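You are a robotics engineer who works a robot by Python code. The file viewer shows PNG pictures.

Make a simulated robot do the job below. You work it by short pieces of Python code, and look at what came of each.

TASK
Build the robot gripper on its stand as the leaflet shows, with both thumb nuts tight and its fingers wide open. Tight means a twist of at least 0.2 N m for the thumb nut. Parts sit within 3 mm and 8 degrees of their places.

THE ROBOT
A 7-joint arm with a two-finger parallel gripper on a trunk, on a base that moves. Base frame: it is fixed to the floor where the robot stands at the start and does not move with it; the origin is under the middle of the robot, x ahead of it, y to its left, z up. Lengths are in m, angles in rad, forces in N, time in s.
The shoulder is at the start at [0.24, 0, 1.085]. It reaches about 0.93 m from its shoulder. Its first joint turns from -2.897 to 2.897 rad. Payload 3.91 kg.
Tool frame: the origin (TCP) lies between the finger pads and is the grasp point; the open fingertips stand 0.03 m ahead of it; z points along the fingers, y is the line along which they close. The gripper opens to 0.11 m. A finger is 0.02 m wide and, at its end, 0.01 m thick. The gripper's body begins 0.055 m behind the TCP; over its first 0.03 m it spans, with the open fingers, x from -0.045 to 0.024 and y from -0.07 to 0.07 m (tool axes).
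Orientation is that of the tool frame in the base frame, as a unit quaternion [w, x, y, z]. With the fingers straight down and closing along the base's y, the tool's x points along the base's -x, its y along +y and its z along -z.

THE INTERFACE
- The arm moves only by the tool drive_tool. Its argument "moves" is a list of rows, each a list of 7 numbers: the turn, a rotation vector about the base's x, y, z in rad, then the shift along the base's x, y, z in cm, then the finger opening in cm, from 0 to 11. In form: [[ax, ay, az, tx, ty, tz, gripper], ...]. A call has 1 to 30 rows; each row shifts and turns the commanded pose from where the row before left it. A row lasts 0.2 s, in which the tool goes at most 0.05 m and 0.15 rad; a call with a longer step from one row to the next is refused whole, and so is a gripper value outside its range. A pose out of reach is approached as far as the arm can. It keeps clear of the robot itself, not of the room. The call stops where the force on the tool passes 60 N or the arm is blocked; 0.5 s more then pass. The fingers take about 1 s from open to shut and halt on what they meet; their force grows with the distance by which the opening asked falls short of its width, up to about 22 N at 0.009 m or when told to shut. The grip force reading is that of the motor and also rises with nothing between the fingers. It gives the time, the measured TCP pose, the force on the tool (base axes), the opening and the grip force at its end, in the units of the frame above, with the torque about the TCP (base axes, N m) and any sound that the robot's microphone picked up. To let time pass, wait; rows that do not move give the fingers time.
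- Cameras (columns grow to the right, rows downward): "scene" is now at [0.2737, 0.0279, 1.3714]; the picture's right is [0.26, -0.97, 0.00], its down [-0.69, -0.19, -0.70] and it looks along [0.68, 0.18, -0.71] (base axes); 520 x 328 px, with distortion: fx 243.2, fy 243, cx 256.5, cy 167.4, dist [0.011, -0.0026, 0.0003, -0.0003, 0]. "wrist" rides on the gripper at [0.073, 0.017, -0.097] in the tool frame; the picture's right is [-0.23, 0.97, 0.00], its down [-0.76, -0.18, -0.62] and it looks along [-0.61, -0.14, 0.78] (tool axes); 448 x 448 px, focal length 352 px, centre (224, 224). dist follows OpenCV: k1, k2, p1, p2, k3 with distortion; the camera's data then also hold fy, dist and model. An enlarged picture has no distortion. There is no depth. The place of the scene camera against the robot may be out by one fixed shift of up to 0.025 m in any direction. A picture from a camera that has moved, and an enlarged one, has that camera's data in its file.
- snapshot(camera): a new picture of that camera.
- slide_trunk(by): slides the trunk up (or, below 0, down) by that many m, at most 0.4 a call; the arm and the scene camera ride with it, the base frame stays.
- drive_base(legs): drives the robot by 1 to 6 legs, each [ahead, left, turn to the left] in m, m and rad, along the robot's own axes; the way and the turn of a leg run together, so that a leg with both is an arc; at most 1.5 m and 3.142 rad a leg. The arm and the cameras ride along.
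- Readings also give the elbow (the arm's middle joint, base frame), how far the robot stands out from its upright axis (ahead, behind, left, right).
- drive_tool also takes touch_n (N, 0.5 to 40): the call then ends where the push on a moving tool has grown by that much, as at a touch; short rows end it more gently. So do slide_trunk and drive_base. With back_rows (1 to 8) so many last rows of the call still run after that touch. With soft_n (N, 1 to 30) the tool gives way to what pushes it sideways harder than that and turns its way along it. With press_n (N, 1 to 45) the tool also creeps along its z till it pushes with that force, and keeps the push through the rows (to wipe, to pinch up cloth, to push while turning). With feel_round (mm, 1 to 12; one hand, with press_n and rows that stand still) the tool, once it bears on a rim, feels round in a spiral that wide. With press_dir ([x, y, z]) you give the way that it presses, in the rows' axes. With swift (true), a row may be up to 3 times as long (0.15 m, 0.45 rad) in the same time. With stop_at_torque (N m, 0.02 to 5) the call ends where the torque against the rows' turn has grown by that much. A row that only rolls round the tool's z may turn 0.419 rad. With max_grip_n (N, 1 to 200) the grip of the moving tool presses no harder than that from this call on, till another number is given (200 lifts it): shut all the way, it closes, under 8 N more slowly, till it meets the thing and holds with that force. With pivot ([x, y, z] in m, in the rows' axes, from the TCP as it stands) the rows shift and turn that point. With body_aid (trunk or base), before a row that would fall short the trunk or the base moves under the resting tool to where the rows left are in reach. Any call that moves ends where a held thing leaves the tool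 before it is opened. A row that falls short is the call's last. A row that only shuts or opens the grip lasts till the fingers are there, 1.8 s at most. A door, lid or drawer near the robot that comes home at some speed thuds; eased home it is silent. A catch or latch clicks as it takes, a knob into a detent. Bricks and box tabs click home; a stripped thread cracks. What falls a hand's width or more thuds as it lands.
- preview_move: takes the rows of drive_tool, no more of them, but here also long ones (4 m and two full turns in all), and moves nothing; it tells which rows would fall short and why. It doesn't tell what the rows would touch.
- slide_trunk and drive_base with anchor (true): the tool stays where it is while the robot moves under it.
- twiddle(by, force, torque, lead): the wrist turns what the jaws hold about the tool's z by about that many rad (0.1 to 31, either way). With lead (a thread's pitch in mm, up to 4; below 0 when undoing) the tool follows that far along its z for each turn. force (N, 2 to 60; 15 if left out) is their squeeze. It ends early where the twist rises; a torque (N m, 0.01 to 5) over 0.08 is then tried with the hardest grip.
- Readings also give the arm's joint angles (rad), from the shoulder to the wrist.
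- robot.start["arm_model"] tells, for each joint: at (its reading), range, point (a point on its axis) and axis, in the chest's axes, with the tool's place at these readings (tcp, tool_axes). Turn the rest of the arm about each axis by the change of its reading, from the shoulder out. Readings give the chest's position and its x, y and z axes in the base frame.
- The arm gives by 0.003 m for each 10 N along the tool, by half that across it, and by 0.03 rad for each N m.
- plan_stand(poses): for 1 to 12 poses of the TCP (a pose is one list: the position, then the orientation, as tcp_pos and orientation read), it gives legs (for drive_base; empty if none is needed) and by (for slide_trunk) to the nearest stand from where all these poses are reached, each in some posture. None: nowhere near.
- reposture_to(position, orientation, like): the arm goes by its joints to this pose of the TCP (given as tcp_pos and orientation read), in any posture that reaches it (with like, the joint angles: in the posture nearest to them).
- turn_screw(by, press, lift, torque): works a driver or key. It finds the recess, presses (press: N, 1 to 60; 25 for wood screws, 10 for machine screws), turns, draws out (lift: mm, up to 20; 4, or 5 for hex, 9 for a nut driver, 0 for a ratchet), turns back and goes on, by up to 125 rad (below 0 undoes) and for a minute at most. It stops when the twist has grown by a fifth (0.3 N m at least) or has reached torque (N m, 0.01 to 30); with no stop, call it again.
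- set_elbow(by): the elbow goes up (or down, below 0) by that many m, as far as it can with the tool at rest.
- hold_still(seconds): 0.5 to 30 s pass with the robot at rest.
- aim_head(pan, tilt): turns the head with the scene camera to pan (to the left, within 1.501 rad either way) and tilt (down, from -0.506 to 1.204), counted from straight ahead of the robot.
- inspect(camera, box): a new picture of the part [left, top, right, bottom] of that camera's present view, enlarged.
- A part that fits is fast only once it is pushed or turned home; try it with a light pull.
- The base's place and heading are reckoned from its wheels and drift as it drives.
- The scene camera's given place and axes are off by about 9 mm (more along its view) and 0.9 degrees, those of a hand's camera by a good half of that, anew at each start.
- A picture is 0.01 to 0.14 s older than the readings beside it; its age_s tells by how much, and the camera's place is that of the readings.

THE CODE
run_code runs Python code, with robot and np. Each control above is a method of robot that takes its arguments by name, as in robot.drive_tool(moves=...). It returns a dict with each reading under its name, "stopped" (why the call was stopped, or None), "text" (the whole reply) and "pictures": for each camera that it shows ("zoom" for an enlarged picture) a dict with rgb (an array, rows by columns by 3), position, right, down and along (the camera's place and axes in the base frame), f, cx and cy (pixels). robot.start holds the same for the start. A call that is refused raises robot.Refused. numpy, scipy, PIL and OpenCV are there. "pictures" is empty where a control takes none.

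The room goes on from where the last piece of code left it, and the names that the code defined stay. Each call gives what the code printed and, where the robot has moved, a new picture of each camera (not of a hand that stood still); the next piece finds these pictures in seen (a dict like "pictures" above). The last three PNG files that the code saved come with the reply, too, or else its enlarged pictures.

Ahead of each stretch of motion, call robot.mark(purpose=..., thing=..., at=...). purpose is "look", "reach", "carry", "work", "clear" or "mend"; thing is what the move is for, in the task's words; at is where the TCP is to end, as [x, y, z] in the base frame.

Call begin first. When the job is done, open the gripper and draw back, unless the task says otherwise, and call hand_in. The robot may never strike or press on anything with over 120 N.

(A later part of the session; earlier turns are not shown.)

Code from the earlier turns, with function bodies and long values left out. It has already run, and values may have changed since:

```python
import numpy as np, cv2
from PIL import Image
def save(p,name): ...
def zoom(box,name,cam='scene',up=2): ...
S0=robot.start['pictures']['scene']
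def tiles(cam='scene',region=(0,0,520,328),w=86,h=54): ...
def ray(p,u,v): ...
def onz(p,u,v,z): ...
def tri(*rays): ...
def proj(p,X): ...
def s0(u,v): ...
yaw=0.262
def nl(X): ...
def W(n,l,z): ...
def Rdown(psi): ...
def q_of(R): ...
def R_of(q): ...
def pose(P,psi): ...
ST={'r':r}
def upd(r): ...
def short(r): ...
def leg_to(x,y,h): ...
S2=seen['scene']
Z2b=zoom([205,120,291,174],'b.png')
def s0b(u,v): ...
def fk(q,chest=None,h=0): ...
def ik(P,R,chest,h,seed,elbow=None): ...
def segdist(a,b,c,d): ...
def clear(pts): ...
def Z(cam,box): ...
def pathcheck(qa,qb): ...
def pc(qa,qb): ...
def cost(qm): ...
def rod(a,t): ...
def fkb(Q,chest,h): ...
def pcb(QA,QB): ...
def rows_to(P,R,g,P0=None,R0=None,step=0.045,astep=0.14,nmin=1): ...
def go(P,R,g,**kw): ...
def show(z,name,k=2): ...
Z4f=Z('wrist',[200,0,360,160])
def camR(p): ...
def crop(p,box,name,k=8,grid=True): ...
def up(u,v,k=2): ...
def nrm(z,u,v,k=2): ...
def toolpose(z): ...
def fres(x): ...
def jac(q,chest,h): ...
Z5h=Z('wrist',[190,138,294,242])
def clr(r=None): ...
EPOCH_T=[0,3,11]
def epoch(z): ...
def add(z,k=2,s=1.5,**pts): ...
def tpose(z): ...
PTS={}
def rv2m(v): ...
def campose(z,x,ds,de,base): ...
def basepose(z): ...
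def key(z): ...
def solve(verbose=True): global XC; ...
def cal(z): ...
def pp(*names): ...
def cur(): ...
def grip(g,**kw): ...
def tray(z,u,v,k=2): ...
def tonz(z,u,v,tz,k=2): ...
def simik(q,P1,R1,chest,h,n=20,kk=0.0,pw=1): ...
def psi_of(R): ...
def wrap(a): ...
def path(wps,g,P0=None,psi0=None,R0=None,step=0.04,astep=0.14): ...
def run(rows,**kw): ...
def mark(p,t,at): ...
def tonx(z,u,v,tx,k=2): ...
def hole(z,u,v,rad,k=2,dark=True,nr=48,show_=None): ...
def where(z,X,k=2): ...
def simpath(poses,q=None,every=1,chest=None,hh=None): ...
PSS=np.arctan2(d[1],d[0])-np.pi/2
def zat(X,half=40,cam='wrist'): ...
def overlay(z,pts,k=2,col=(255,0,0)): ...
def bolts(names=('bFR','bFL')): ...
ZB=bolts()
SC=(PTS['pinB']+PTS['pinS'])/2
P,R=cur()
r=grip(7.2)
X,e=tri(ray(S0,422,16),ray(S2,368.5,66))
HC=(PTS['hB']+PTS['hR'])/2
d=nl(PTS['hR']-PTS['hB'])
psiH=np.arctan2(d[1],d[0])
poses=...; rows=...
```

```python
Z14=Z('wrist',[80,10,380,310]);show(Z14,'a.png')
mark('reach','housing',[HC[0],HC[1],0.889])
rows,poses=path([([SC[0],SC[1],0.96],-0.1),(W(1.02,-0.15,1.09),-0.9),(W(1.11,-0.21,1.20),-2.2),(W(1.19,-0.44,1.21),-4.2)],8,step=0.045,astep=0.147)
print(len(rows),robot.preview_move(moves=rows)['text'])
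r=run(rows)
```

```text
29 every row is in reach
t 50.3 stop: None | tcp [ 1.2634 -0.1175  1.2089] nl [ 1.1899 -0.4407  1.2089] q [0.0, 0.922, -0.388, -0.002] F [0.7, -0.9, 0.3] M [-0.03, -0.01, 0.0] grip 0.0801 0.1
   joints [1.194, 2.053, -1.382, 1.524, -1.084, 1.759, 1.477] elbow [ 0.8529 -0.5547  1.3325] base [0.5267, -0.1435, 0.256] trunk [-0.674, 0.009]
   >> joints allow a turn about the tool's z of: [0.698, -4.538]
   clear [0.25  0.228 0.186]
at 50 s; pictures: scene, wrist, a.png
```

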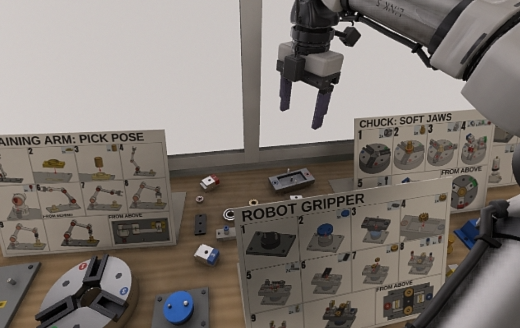

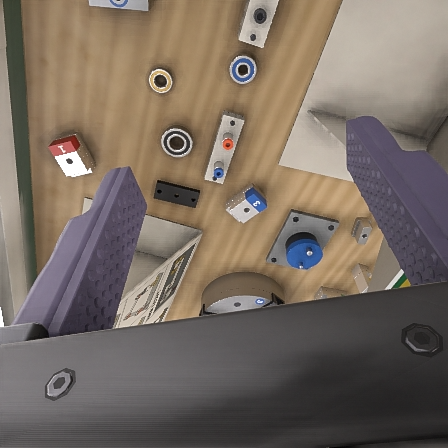

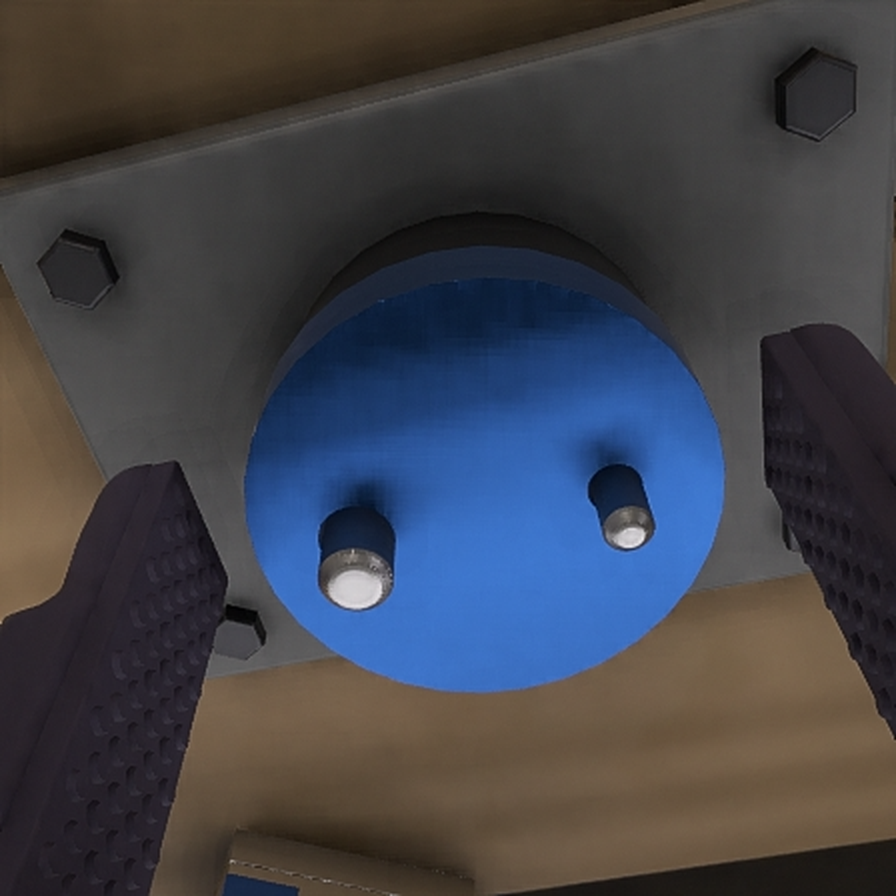

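```python
add(Z14,pinB=(355,587),pinS=(629,535),bFR=(75,271),bFL=(819,96))
Z15a=Z('wrist',[145,105,260,220]);Z15b=Z('wrist',[260,198,345,283]);Z15s=Z('scene',[180,190,266,244]);show(Z15a,'a.png');show(Z15b,'b.png');show(Z15s,'c.png')
P=W(0.59,-0.15,0)
r=upd(robot.drive_base(legs=[leg_to(P[0],P[1],0.256)])); short(r);print(clr());EPOCH_T.append(r['clock']-0.2)
```

```text
t 52.4 stop: None | tcp [1.3462 0.0368 1.209 ] nl [ 1.3098 -0.3131  1.209 ] q [0.0, 0.923, -0.385, -0.001] F [-0.4, 0.0, -0.6] M [0.02, -0.01, -0.01] grip 0.0801 0.0
   joints [1.194, 2.053, -1.381, 1.525, -1.086, 1.759, 1.475] elbow [ 0.98   -0.4309  1.3275] base [0.6069, 0.0121, 0.257] trunk [-0.673, 0.01]
[0.158 0.199 0.301]
at 52 s; pictures: scene, wrist, a.png, b.png, c.png
```

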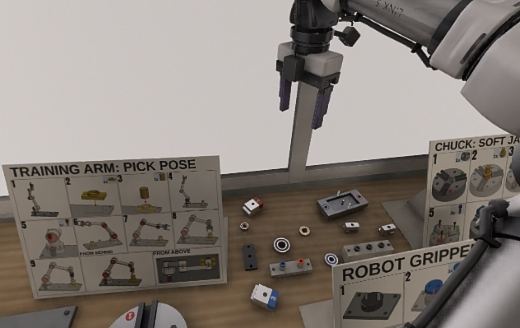

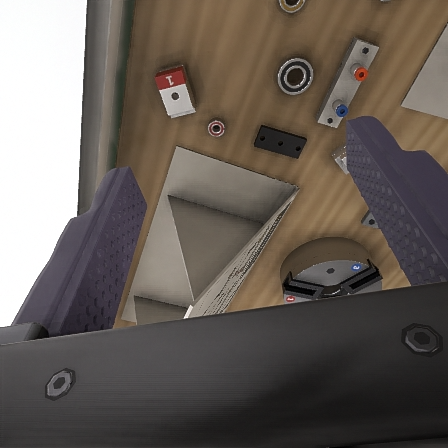

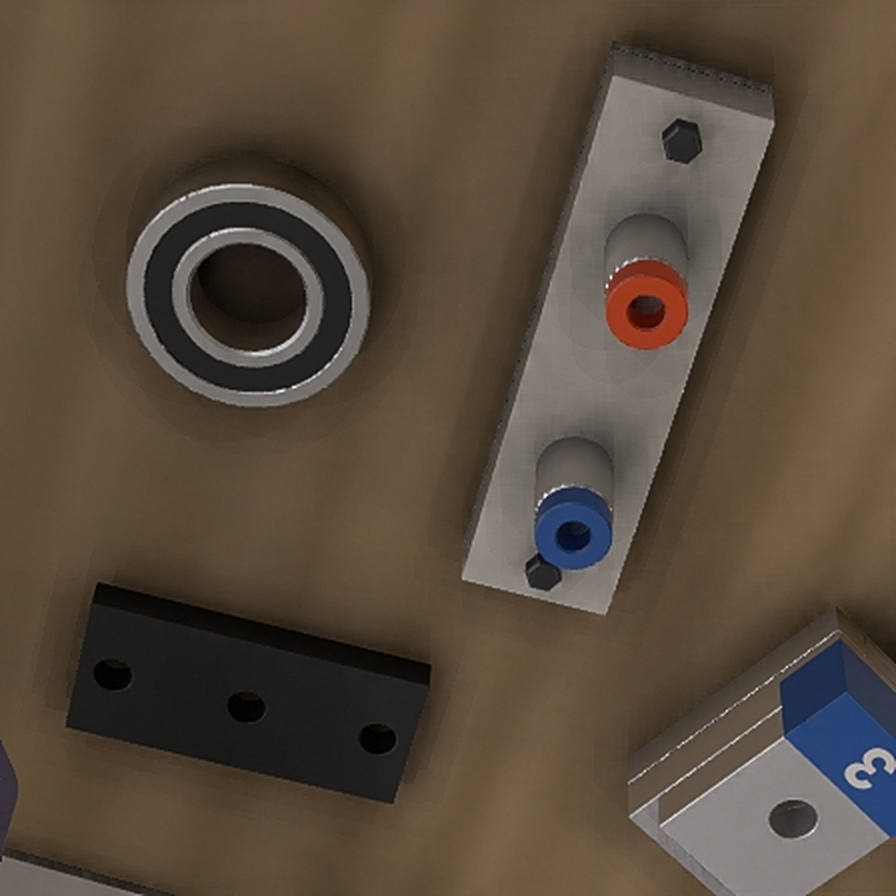

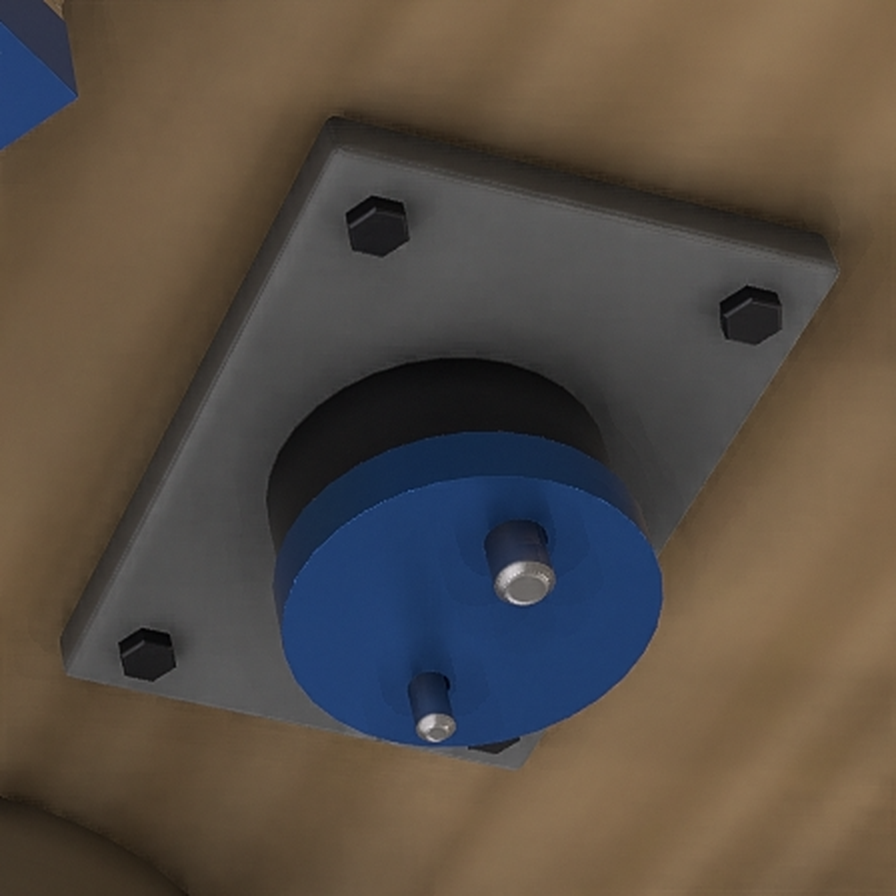

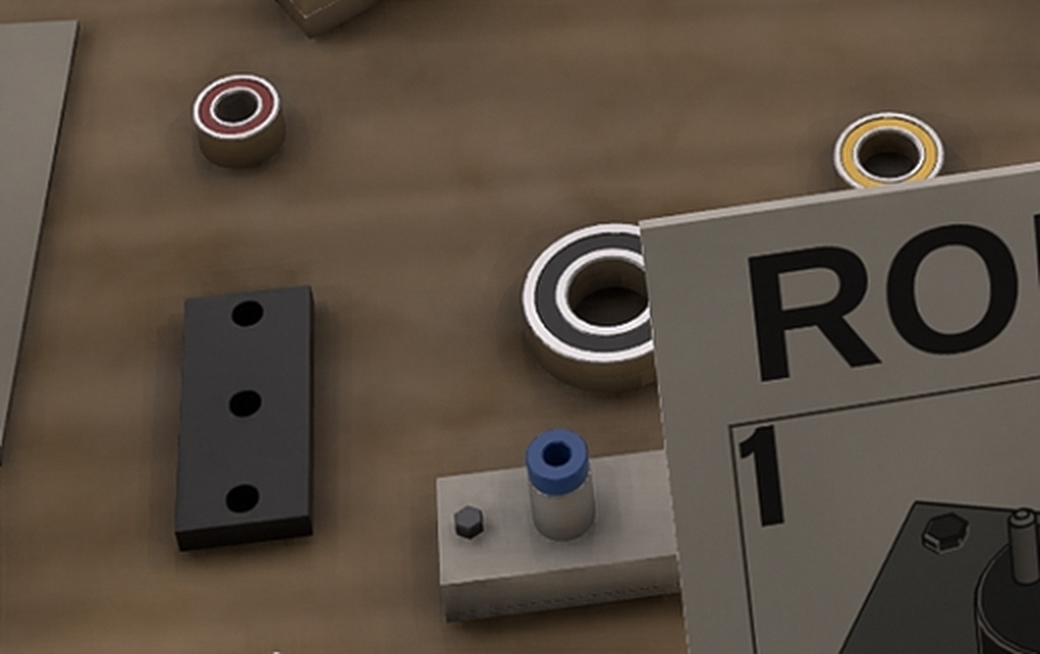

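```python
add(Z15b,pinB=(525,587),pinS=(436,731),bBR=(377,229),bFR=(751,318),bBL=(147,657))
add(Z15a,s1=(377,738),s2=(246,706),s3=(112,674),ftR=(646,311),ftB=(573,535),rkR=(682,143),rkL=(543,574))
add(Z15s,s1=(242,498),s2=(245,403),s3=(247,313),ftB=(557,453),rkL=(468,518),leafTL=(640,222))
add(Z4f,s1=(232,227),s2=(361,206),s3=(492,186),ftB=(186,638),ftR=(212,823),rkL=(172,511),rkR=(221,866))
add(Z2b,s1=(309,587),s2=(302,522),s3=(295,460),ftB=(599,521),ftR=(774,505),rkL=(516,592),rkR=(851,559))
Z16a=Z('wrist',[245,30,385,170]);Z16s=Z('scene',[300,178,386,232]);Z16t=Z('scene',[235,232,345,301]);show(Z16a,'a.png');show(Z16s,'b.png');show(Z16t,'c.png')
```

```text
at 52 s; pictures: a.png, b.png, c.png
```

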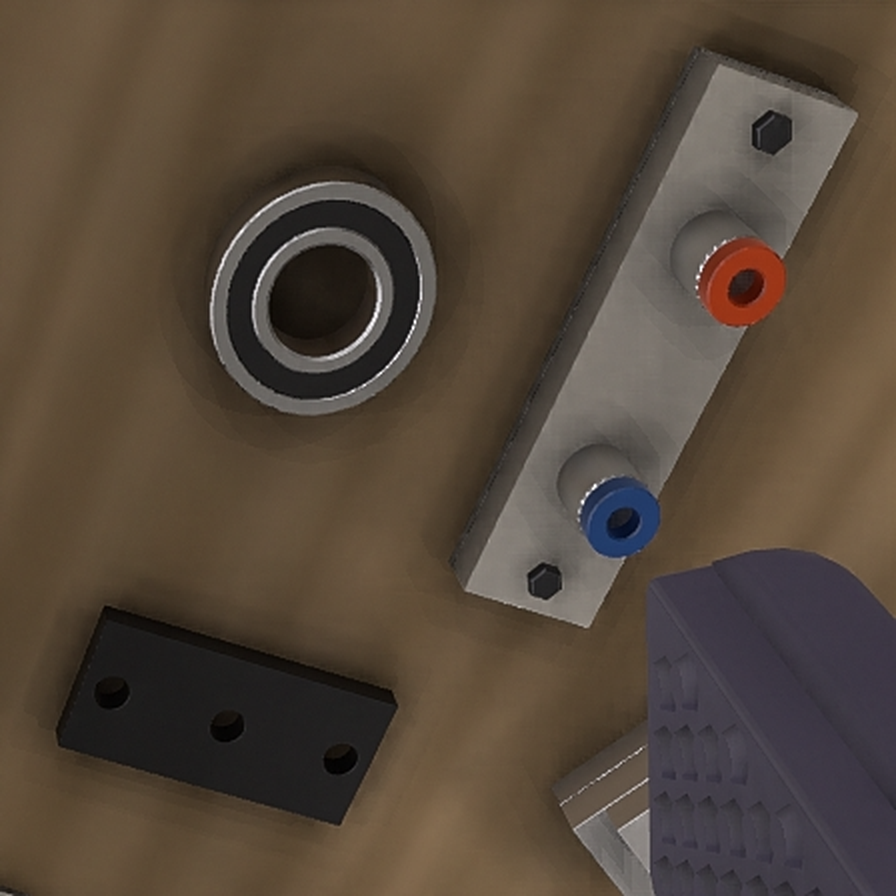

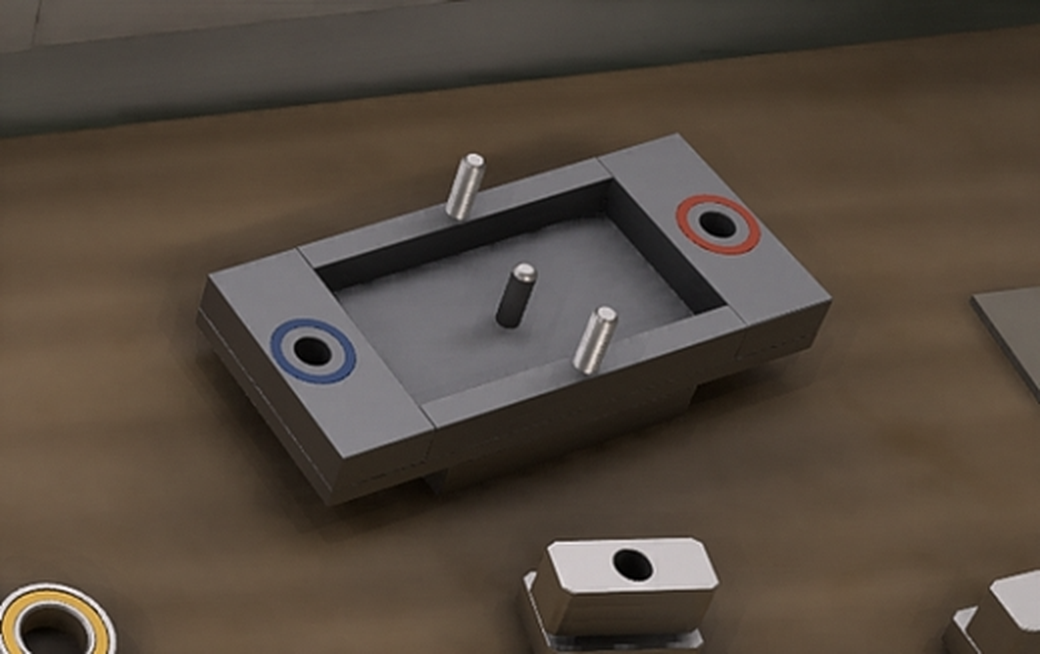

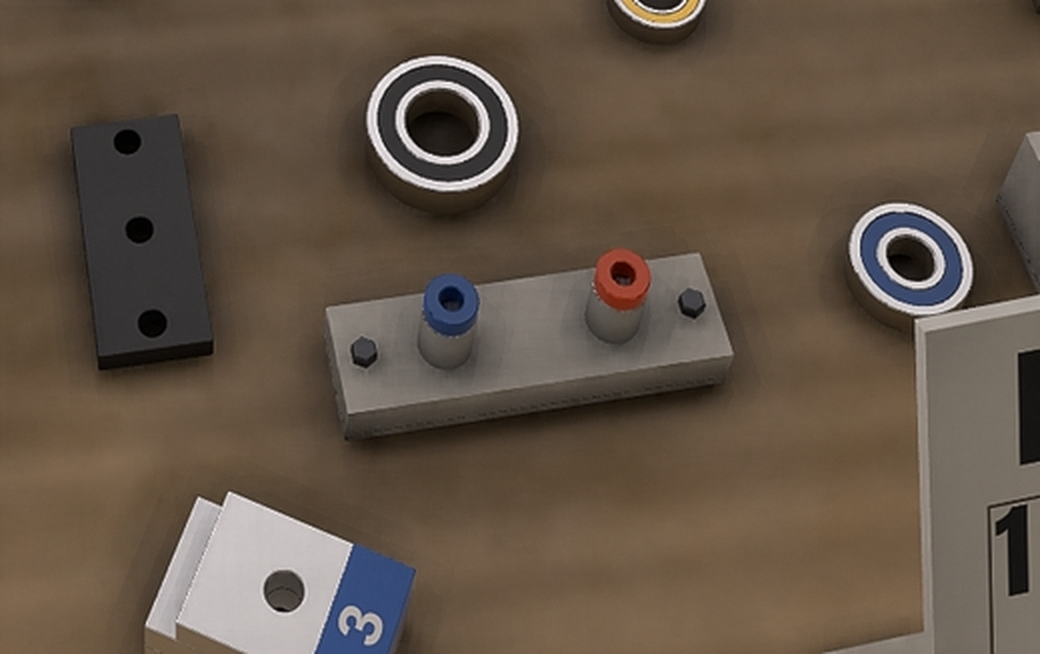

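```python
add(Z16a,s1=(340,759),s2=(227,725),s3=(112,692),ftR=(745,286),ftB=(623,521),rkR=(773,133),rkL=(546,582))
add(Z16s,hB=(313,351),hR=(717,224),hAx=(524,269),hSF=(606,313),hSB=(475,160),hc1=(342,458),hc2=(831,299),hc3=(678,133),hc4=(209,274))
add(Z16t,s1=(152,323),s2=(139,230),s3=(127,142),ftB=(451,297),ftR=(623,272),rkL=(364,349),rkR=(692,301),leafTL=(916,320))
solve();pp('hB','hR','hAx','s1','s2','s3','ftB','ftR','rkL','leafTL','pinB')
HC=(PTS['hB']+PTS['hR'])/2;d=nl(PTS['hR']-PTS['hB']);psiH=np.arctan2(d[1],d[0])-np.pi
def pathu(wps,g,**kw):
    # wps' psi are absolute (unwrapped); the present psi is unwrapped from PSI
    P0,R0=cur();return path(wps,g,P0=P0,R0=R0,psi0=ST.get('psi',0),**kw)
ST['psi']=-4.2
rows,poses=pathu([([HC[0],HC[1]+0.012,1.06],psiH)],8,step=0.048);print(len(rows));q=simpath(poses)
```

```text
rms 0.41 wrist [-0.0057 -0.0074  0.0074 -0.0037  0.0032 -0.0034  0.0097  0.0007] sd [0.0003 0.0002 0.0005 0.0009 0.001  0.001 ] scene [-0.0096  0.0048  0.0244 -0.0038  0.0053 -0.0091]
ep {0: array([ 0.0051,  0.0002, -0.0014]), 1: array([ 0.0051,  0.0002, -0.0014]), 2: array([ 0.002 ,  0.0012, -0.0001]), 3: array([0., 0., 0.])}
hB [ 1.3055 -0.4314  0.8806] [0.8 0.8 0.4]
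hR [ 1.3295 -0.5467  0.8808] [0.9 1.  0.6]
hAx [ 1.3175 -0.4889  0.8872] [0.8 0.9 0.6]
s1 [ 1.1731 -0.1939  0.8583] [0.7 0.7 0.5]
s2 [ 1.1992 -0.1941  0.8581] [0.7 0.7 0.5]
s3 [ 1.2253 -0.1942  0.8582] [0.7 0.7 0.5]
ftB [ 1.1536 -0.2659  0.888 ] [0.7 0.7 0.5]
ftR [ 1.1537 -0.3098  0.8878] [0.7 0.7 0.5]
rkL [ 1.1534 -0.245   0.8679] [0.7 0.7 0.5]
leafTL [ 1.0304 -0.2862  1.1139] [1.  0.9 1.3]
pinB [ 0.9784 -0.1743  0.9   ] [0.7 0.8 0.6]
5
[ 1.23  2.   -1.41  1.52 -1.14  1.73  1.48] el [ 0.97 -0.44  1.31] tcp [ 1.312 -0.347  1.179] [0.153 0.182 0.297] cam 0.37
[ 1.25  1.95 -1.45  1.51 -1.2   1.71  1.48] el [ 0.97 -0.45  1.29] tcp [ 1.314 -0.379  1.149] [0.149 0.165 0.296] cam 0.352
[ 1.27  1.9  -1.49  1.48 -1.25  1.68  1.47] el [ 0.96 -0.46  1.28] tcp [ 1.316 -0.412  1.12 ] [0.143 0.147 0.297] cam 0.335
[ 1.29  1.85 -1.53  1.44 -1.29  1.64  1.46] el [ 0.96 -0.47  1.26] tcp [ 1.318 -0.445  1.09 ] [0.134 0.129 0.299] cam 0.321
[ 1.29  1.81 -1.58  1.37 -1.34  1.61  1.45] el [ 0.96 -0.47  1.24] tcp [ 1.321 -0.477  1.06 ] [0.122 0.11  0.301] cam 0.308
at 52 s; pictures: none, as the robot has not moved
```

```python
LT=(W(1.03,-0.286,1.115),W(1.035,-0.70,1.115));LL=(W(1.03,-0.286,1.115),W(0.875,-0.295,0.85));LR=(W(1.035,-0.70,1.115),W(0.88,-0.715,0.85))
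def runp(wps,g,sim=False,**kw):
    o={k:kw.pop(k) for k in ('step','astep') if k in kw}
    rows,poses=pathu(wps,g,**o)
    if sim: simpath(poses,every=sim);print(len(rows),robot.preview_move(moves=rows[:30])['text']);return rows
    for i in range(0,len(rows),30):
        r=run(rows[i:i+30],**kw)
        if r['stopped']: break
    ST['psi']=wps[-1][1]+wrap(psi_of(R_of(r['orientation']))-wps[-1][1]);return r
r=runp([([HC[0],HC[1]+0.008,1.05],psiH)],8,step=0.048)
r=upd(robot.set_elbow(by=0.10));short(r);print(clr())
```

```text
t 53.8 stop: None | tcp [ 1.3995 -0.124   1.0496] nl [ 1.3196 -0.4823  1.0496] q [-0.002, 0.853, -0.522, -0.003] F [0.0, -0.4, 0.3] M [-0.01, -0.02, 0.01] grip 0.0801 0.0
   joints [1.292, 1.827, -1.63, 1.37, -1.3, 1.566, 1.426] elbow [ 0.9563 -0.4735  1.245 ] base [0.6071, 0.0122, 0.257] trunk [-0.673, 0.01]
   >> joints allow a turn about the tool's z of: [1.745, -4.363]
   clear [0.15  0.133 0.287]
t 54.8 stop: None | tcp [ 1.4003 -0.1229  1.0487] nl [ 1.3207 -0.4814  1.0487] q [-0.001, 0.853, -0.522, -0.001] F [0.1, -0.7, -0.3] M [0.02, -0.03, 0.01] grip 0.0801 0.1
   joints [1.208, 2.117, -2.03, 1.374, -0.916, 1.299, 1.297] elbow [ 0.9716 -0.434   1.3305] base [0.607, 0.0123, 0.257] trunk [-0.673, 0.01]
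[0.182 0.197 0.288]
at 55 s; pictures: scene, wrist
```

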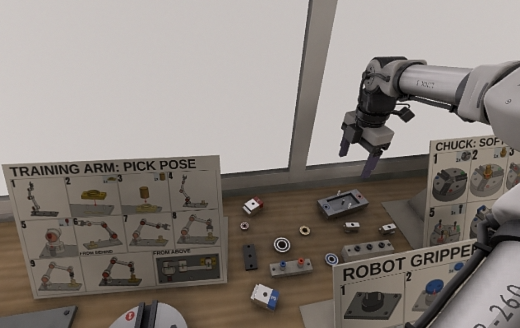

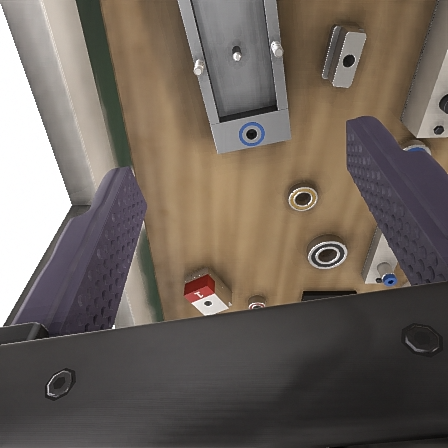

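```python
Z17=Z('wrist',[160,0,320,160]);Z17s=Z('scene',[350,85,460,154]);show(Z17,'a.png');show(Z17s,'b.png')
S17=dict(seen['scene'],cam='scene',r=ST['r']);S2c=dict(S2,cam='scene',r={'clock':5.3})
X,e=tri(ray(cal(S17),429,140.5),ray(cal(S2c),369,66.5));print(nl(X),e)
```

```text
[ 1.288  -0.6281  1.1077] [0.0008389343602029773, 0.0008389343602029313]
at 55 s; pictures: a.png, b.png
```

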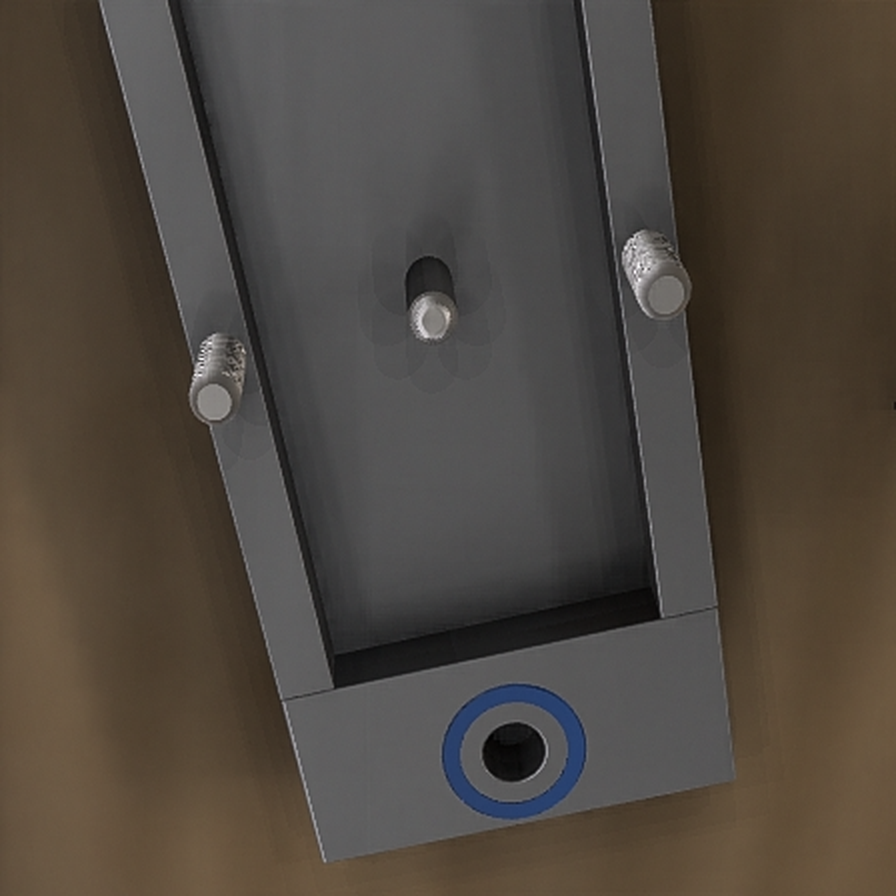

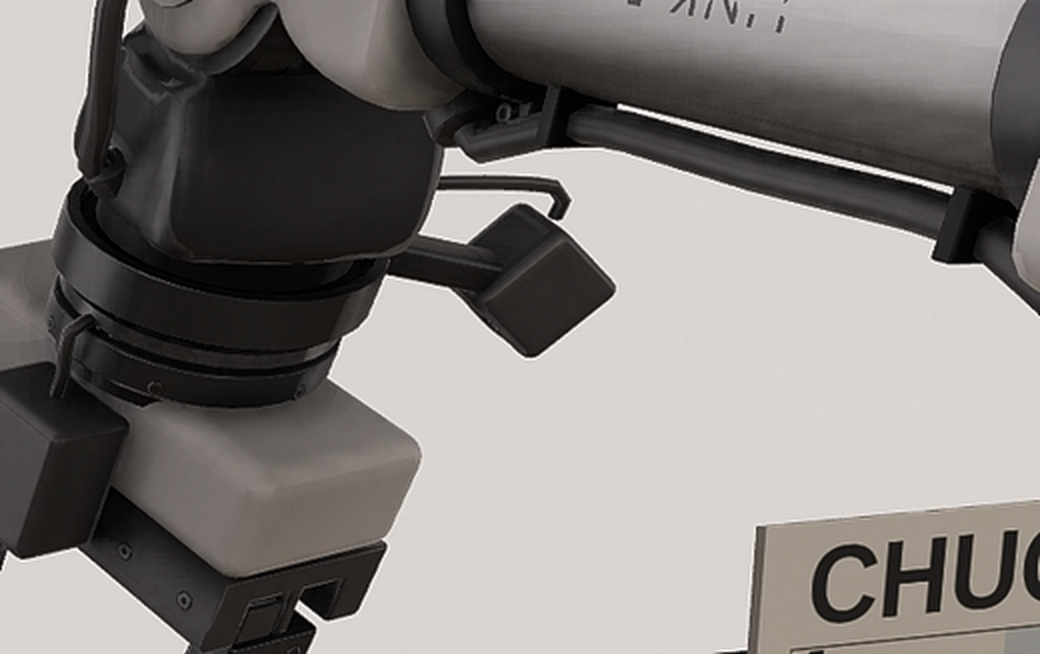

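```python
add(Z17,hB=(514,752),hAx=(433,321),hSB=(214,403),hSF=(665,295),hc4=(325,862),hc1=(735,780));solve(False);pp('hB','hR','hAx')
HC=(PTS['hB']+PTS['hR'])/2;d=nl(PTS['hR']-PTS['hB']);psiH=np.arctan2(d[1],d[0])-np.pi
r=runp([([HC[0],HC[1],0.955],psiH)],8,step=0.049)
r=upd(robot.set_elbow(by=0.08));short(r);print(clr())
Z18=Z('wrist',[130,0,350,220]);Image.fromarray(overlay(Z18,[PTS[n] for n in('hB','hR','hAx','hSF','hSB','hc1','hc2','hc3','hc4')])).save('a.png')
```

```text
hB [ 1.3055 -0.4312  0.8805] [0.5 0.5 0.4]
hR [ 1.3296 -0.5466  0.8807] [0.6 0.7 0.6]
hAx [ 1.3176 -0.4888  0.887 ] [0.5 0.6 0.5]
t 55.8 stop: None | tcp [ 1.3992 -0.1313  0.9544] nl [ 1.3174 -0.4892  0.9544] q [0.001, 0.85, -0.527, 0.001] F [0.2, -1.4, -1.0] M [0.04, -0.02, 0.0] grip 0.0801 0.0
   joints [1.246, 1.897, -1.974, 1.41, -1.168, 1.251, 1.395] elbow [ 0.9678 -0.4622  1.2599] base [0.607, 0.0123, 0.257] trunk [-0.673, 0.01]
   >> joints allow a turn about the tool's z of: [1.745, -4.363]
   clear [0.153 0.122 0.284]
t 57.2 stop: None | tcp [ 1.3995 -0.1313  0.9545] nl [ 1.3177 -0.4893  0.9545] q [0.001, 0.85, -0.527, 0.001] F [-0.8, 0.7, -0.8] M [-0.01, 0.02, 0.04] grip 0.0801 0.0
   joints [1.028, 2.157, -2.459, 1.41, -0.684, 0.99, 1.178] elbow [ 1.0081 -0.4075  1.3325] base [0.607, 0.0123, 0.257] trunk [-0.673, 0.01]
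[0.171 0.18  0.285]
at 57 s; pictures: scene, wrist, a.png
```

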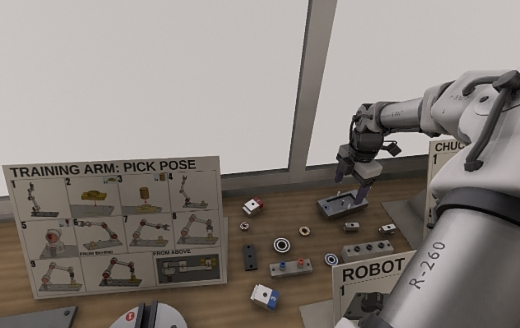

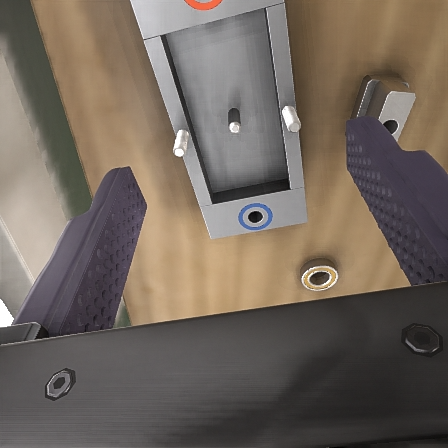

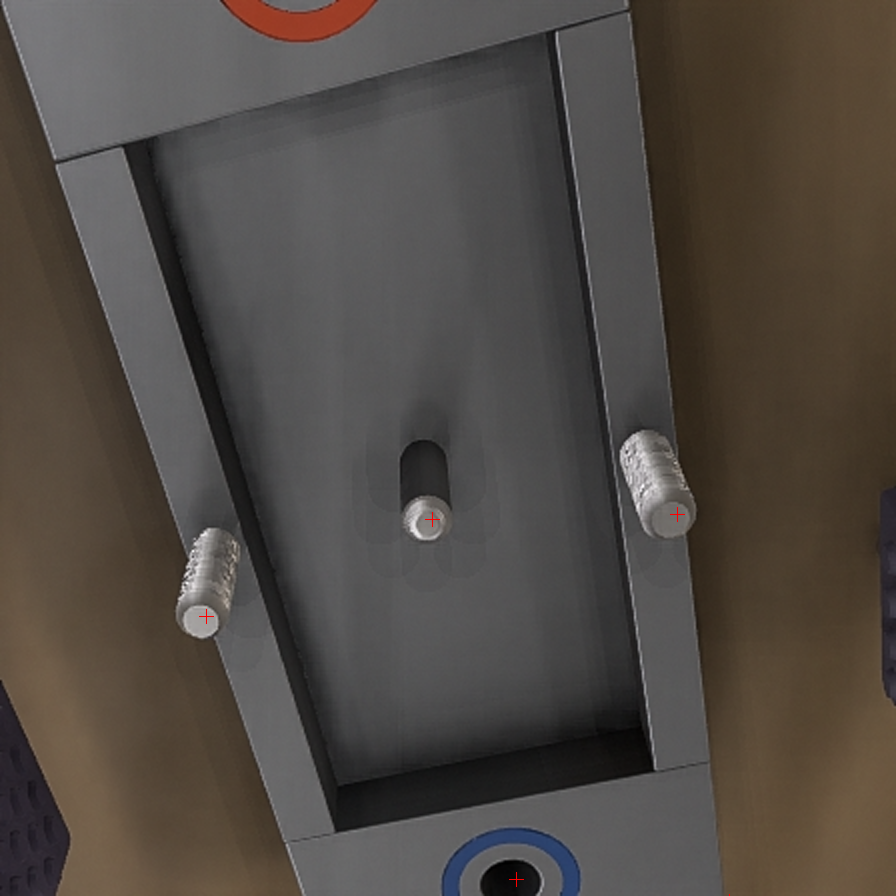

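```python
add(Z18,hAx=(428,524),hSB=(200,621),hSF=(670,519),hB=(511,882),pk1=(123,146),pk2=(554,32),pk3=(653,769),pk4=(335,831))
add(Z17,pk3=(662,617),pk4=(334,687));add(Z16s,pk1=(613,179),pk2=(726,305),pk4=(315,268))
solve(False);pp('pk1','pk2','pk3','pk4')
HC=(PTS['hB']+PTS['hR'])/2
ux=PTS['hR']-PTS['hB'];ux[2]=0;ux/=np.linalg.norm(ux);uy=np.cross([0,0,1],ux)
HM={n:np.array([(PTS[n]-HC)@ux,(PTS[n]-HC)@uy,PTS[n][2]-0.85]) for n in('hB','hR','hAx','hSF','hSB','hc1','hc2','hc3','hc4','pk1','pk2','pk3','pk4')}
for n in HM: print(n,HM[n]*1000)
r=runp([([HC[0],HC[1],0.886],psiH)],7.3,step=0.036,touch_n=5)
r=grip(0)
```

```text
pk1 [ 1.3487 -0.5274  0.8803] [0.5 0.5 0.7]
pk2 [ 1.3049 -0.5365  0.8806] [0.5 0.5 0.7]
pk3 [ 1.2869 -0.4499  0.8803] [0.6 0.7 1.4]
pk4 [ 1.3307 -0.441   0.8809] [0.4 0.5 0.6]
hB [-58.8826  -0.      30.5356]
hR [58.8826 -0.     30.7934]
hAx [-0.0718  0.0025 37.1186]
hSF [  0.0162 -26.1447  49.7933]
hSB [-0.0096 26.167  49.7171]
hc1 [-69.7735 -29.599   30.753 ]
hc2 [ 70.0605 -29.4017  30.3259]
hc3 [70.2124 29.767  29.9388]
hc4 [-69.5501  29.6712  30.4354]
pk1 [44.2288 22.2979 30.3156]
pk2 [ 44.1108 -22.4225  30.5978]
pk3 [-44.335  -22.3456  30.3368]
pk4 [-44.0343  22.3456  30.8837]
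t 60.3 stop: None | tcp [ 1.398  -0.1307  0.8872] nl [ 1.3164 -0.4883  0.8872] q [0.002, 0.853, -0.523, 0.001] F [0.2, -0.7, 0.2] M [-0.02, 0.01, 0.0] grip 0.0733 0.2
   joints [1.075, 1.981, -2.363, 1.391, -0.906, 0.963, 1.281] elbow [ 1.0125 -0.4368  1.2795] base [0.607, 0.0123, 0.257] trunk [-0.673, 0.01]
   >> joints allow a turn about the tool's z of: [1.745, -4.363]
   clear [0.147 0.13  0.286]
t 61.4 stop: None | tcp [ 1.3978 -0.1309  0.8873] nl [ 1.3162 -0.4885  0.8873] q [0.002, 0.853, -0.523, 0.001] F [-0.2, 0.3, 0.7] M [-0.03, -0.06, 0.0] grip 0.0598 22.0
   joints [1.075, 1.981, -2.365, 1.391, -0.906, 0.963, 1.281] elbow [ 1.0125 -0.4368  1.2795] base [0.607, 0.0123, 0.257] trunk [-0.673, 0.01]
   >> mean force: [0.13, -0.02, 0.16]
   >> joints allow a turn about the tool's z of: [1.745, -4.363]
at 61 s; pictures: scene, wrist
```

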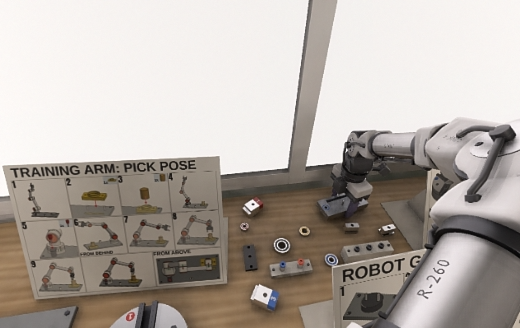

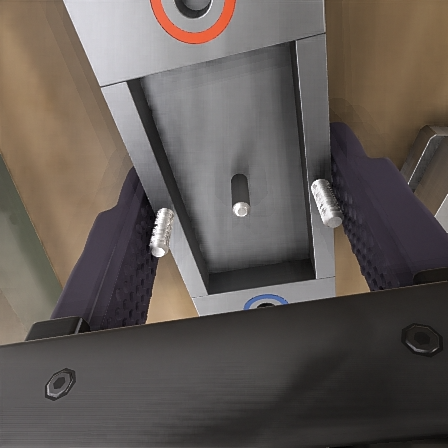

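```python
Z19=Z('wrist',[90,0,370,280])
mark('carry','housing',[SC[0],SC[1],0.926])
r=run([[0,0,0,0,0,0.4,0],[0,0,0,0,0,1.0,0],[0,0,0,0,0,2.0,0],[0,0,0,0,0,3.0,0]])
Z20=Z('wrist',[90,0,370,280]);show(Z19,'a.png');show(Z20,'b.png')
wps=[(W(1.31,-0.46,1.02),psiH+0.3),(W(1.27,-0.34,1.07),psiH+1.5),(W(1.19,-0.18,1.08),-np.pi/2)]
rows=runp(wps,0,sim=2,step=0.04)
```

```text
t 62.7 stop: None | tcp [ 1.3987 -0.1302  0.951 ] nl [ 1.3172 -0.488   0.951 ] q [0.002, 0.853, -0.523, 0.0] F [0.8, 0.3, -3.6] M [0.0, 0.03, 0.05] grip 0.0598 22.0
   joints [1.203, 1.97, -2.091, 1.412, -1.056, 1.171, 1.351] elbow [ 0.9768 -0.4533  1.2807] base [0.607, 0.0123, 0.257] trunk [-0.673, 0.01]
   >> joints allow a turn about the tool's z of: [1.745, -4.363]
   clear [0.16  0.138 0.285]
[ 1.24  1.99 -1.99  1.45 -1.08  1.25  1.25] el [ 0.97 -0.45  1.29] tcp [ 1.314 -0.475  0.989] [0.17  0.153 0.282] cam 0.297
[ 1.3   2.   -1.84  1.53 -1.12  1.35  1.06] el [ 0.95 -0.46  1.3 ] tcp [ 1.307 -0.448  1.029] [0.179 0.167 0.275] cam 0.322
[ 1.33  1.98 -1.73  1.61 -1.17  1.41  0.87] el [ 0.94 -0.46  1.3 ] tcp [ 1.298 -0.421  1.046] [0.182 0.168 0.267] cam 0.341
[ 1.35  1.95 -1.64  1.69 -1.2   1.47  0.68] el [ 0.94 -0.47  1.29] tcp [ 1.29  -0.393  1.058] [0.182 0.166 0.258] cam 0.354
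[ 1.36  1.92 -1.56  1.76 -1.23  1.51  0.5 ] el [ 0.93 -0.47  1.28] tcp [ 1.28  -0.365  1.066] [0.18  0.163 0.249] cam 0.359
[ 1.36  1.89 -1.5   1.84 -1.25  1.55  0.31] el [ 0.93 -0.47  1.27] tcp [ 1.268 -0.336  1.07 ] [0.177 0.158 0.238] cam 0.354
[ 1.36  1.86 -1.45  1.92 -1.26  1.58  0.13] el [ 0.94 -0.48  1.26] tcp [ 1.256 -0.306  1.074] [0.172 0.154 0.225] cam 0.341
[ 1.34  1.84 -1.4   2.   -1.26  1.61 -0.05] el [ 0.94 -0.48  1.26] tcp [ 1.241 -0.276  1.076] [0.167 0.15  0.212] cam 0.323
[ 1.32  1.82 -1.36  2.08 -1.25  1.62 -0.22] el [ 0.95 -0.47  1.25] tcp [ 1.226 -0.244  1.078] [0.16  0.146 0.2  ] cam 0.309
[ 1.29  1.8  -1.33  2.15 -1.24  1.64 -0.39] el [ 0.96 -0.47  1.25] tcp [ 1.208 -0.213  1.08 ] [0.152 0.143 0.193] cam 0.299
[ 1.25  1.79 -1.3   2.22 -1.23  1.65 -0.55] el [ 0.97 -0.47  1.25] tcp [ 1.19 -0.18  1.08] [0.142 0.14  0.192] cam 0.295
21 every row is in reach
at 63 s; pictures: scene, wrist, a.png, b.png
```

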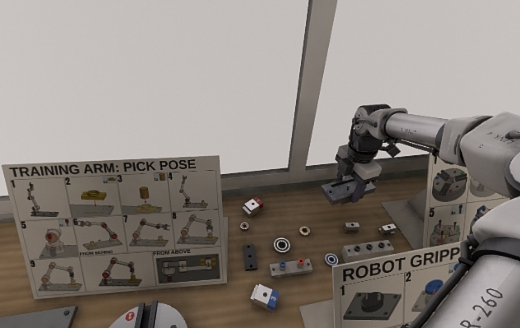

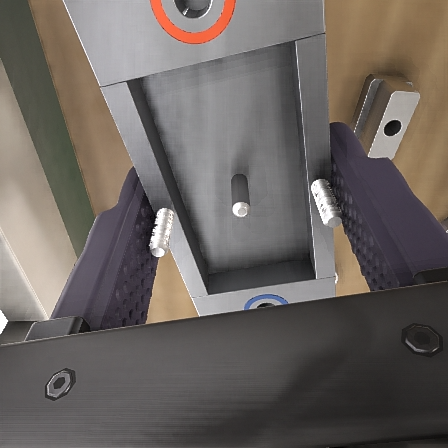

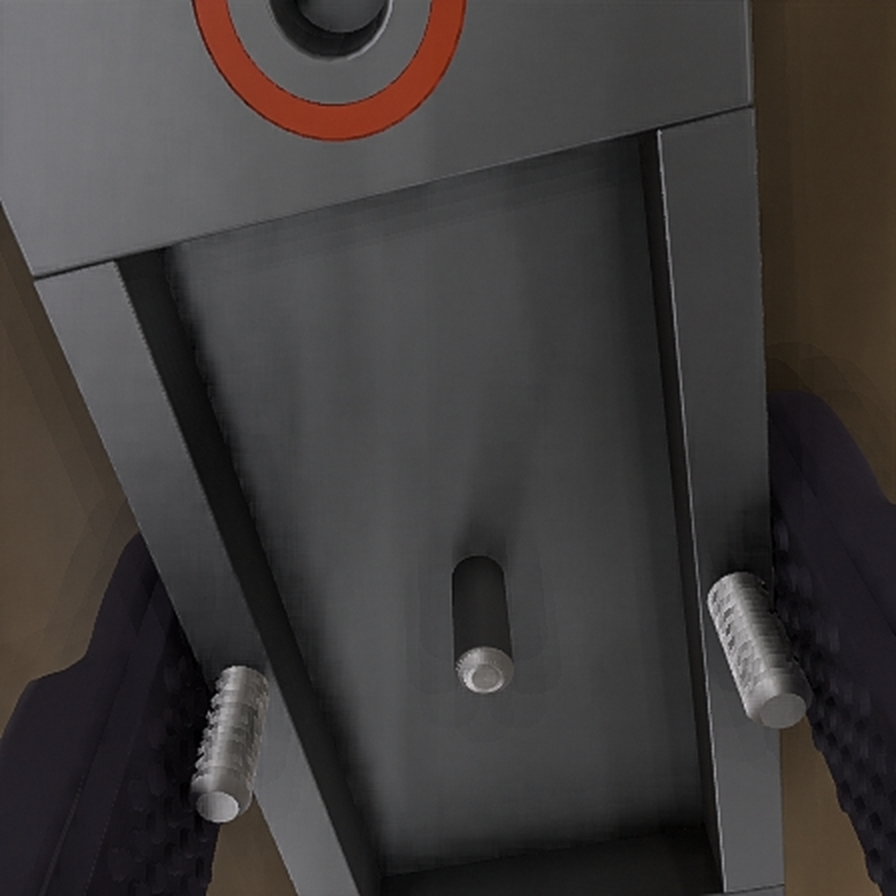

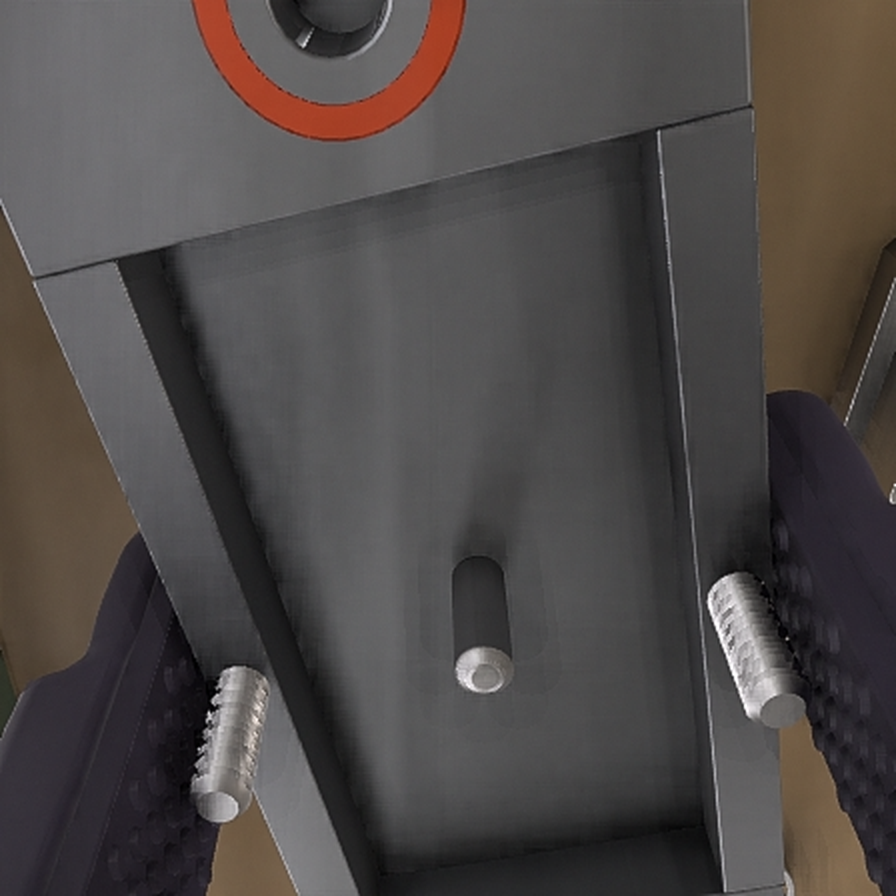

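```python
r=runp(wps,0,step=0.04)
if not r['stopped']:
    Z21s=Z('scene',[235,232,345,301])
    P=W(0.35,-0.13,0)
    r=upd(robot.drive_base(legs=[leg_to(P[0],P[1],0.257)])); short(r);print(clr());EPOCH_T.append(r['clock']-0.2)
```

```text
t 67.4 stop: None | tcp [1.1968 0.1339 1.0785] nl [ 1.1906 -0.1807  1.0785] q [-0.001, 0.609, 0.793, -0.004] F [-0.8, 0.5, -4.9] M [-0.02, -0.04, 0.02] grip 0.0598 22.3
   joints [1.25, 1.836, -1.318, 2.218, -1.204, 1.613, -0.562] elbow [ 0.9714 -0.4637  1.2624] base [0.607, 0.0123, 0.257] trunk [-0.673, 0.01]
   >> joints allow a turn about the tool's z of: [1.396, -2.443]
   clear [0.152 0.151 0.193]
t 69.5 stop: None | tcp [0.9606 0.0877 1.0796] nl [ 0.9505 -0.1641  1.0796] q [0.001, 0.612, 0.791, -0.003] F [0.1, 0.4, -4.4] M [-0.01, 0.02, 0.0] grip 0.0598 21.9
   joints [1.251, 1.836, -1.316, 2.222, -1.206, 1.611, -0.56] elbow [ 0.729  -0.4502  1.2595] base [0.3761, -0.0349, 0.255] trunk [-0.672, 0.011]
[0.334 0.215 0.134]
at 69 s; pictures: scene, wrist, 203_zoom.png
```

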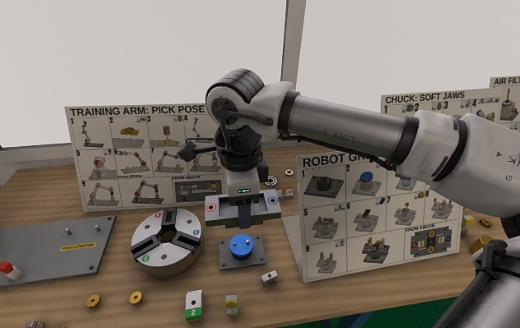

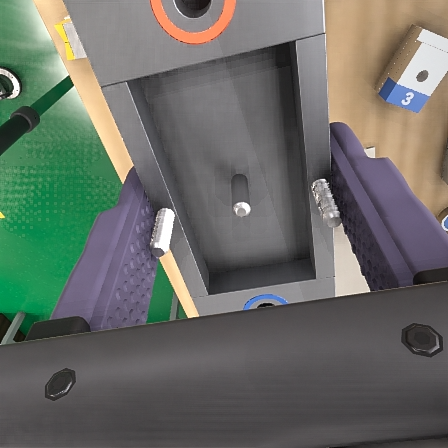

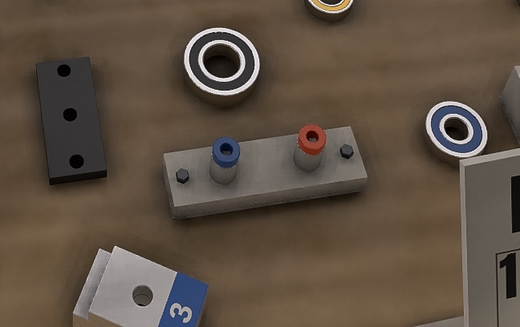

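```python
Z22a=Z('scene',[200,222,286,276]);Z22b=Z('scene',[198,180,290,238]);Z22w=Z('wrist',[368,35,448,115]);Z22h=Z('wrist',[90,0,370,280])
Z22n=Z('scene',[70,272,160,328]);Z22f=Z('scene',[175,270,267,328])
show(Z22a,'a.png');show(Z22b,'b.png');show(Z22w,'c.png')
```

```text
at 69 s; pictures: a.png, b.png, c.png
```

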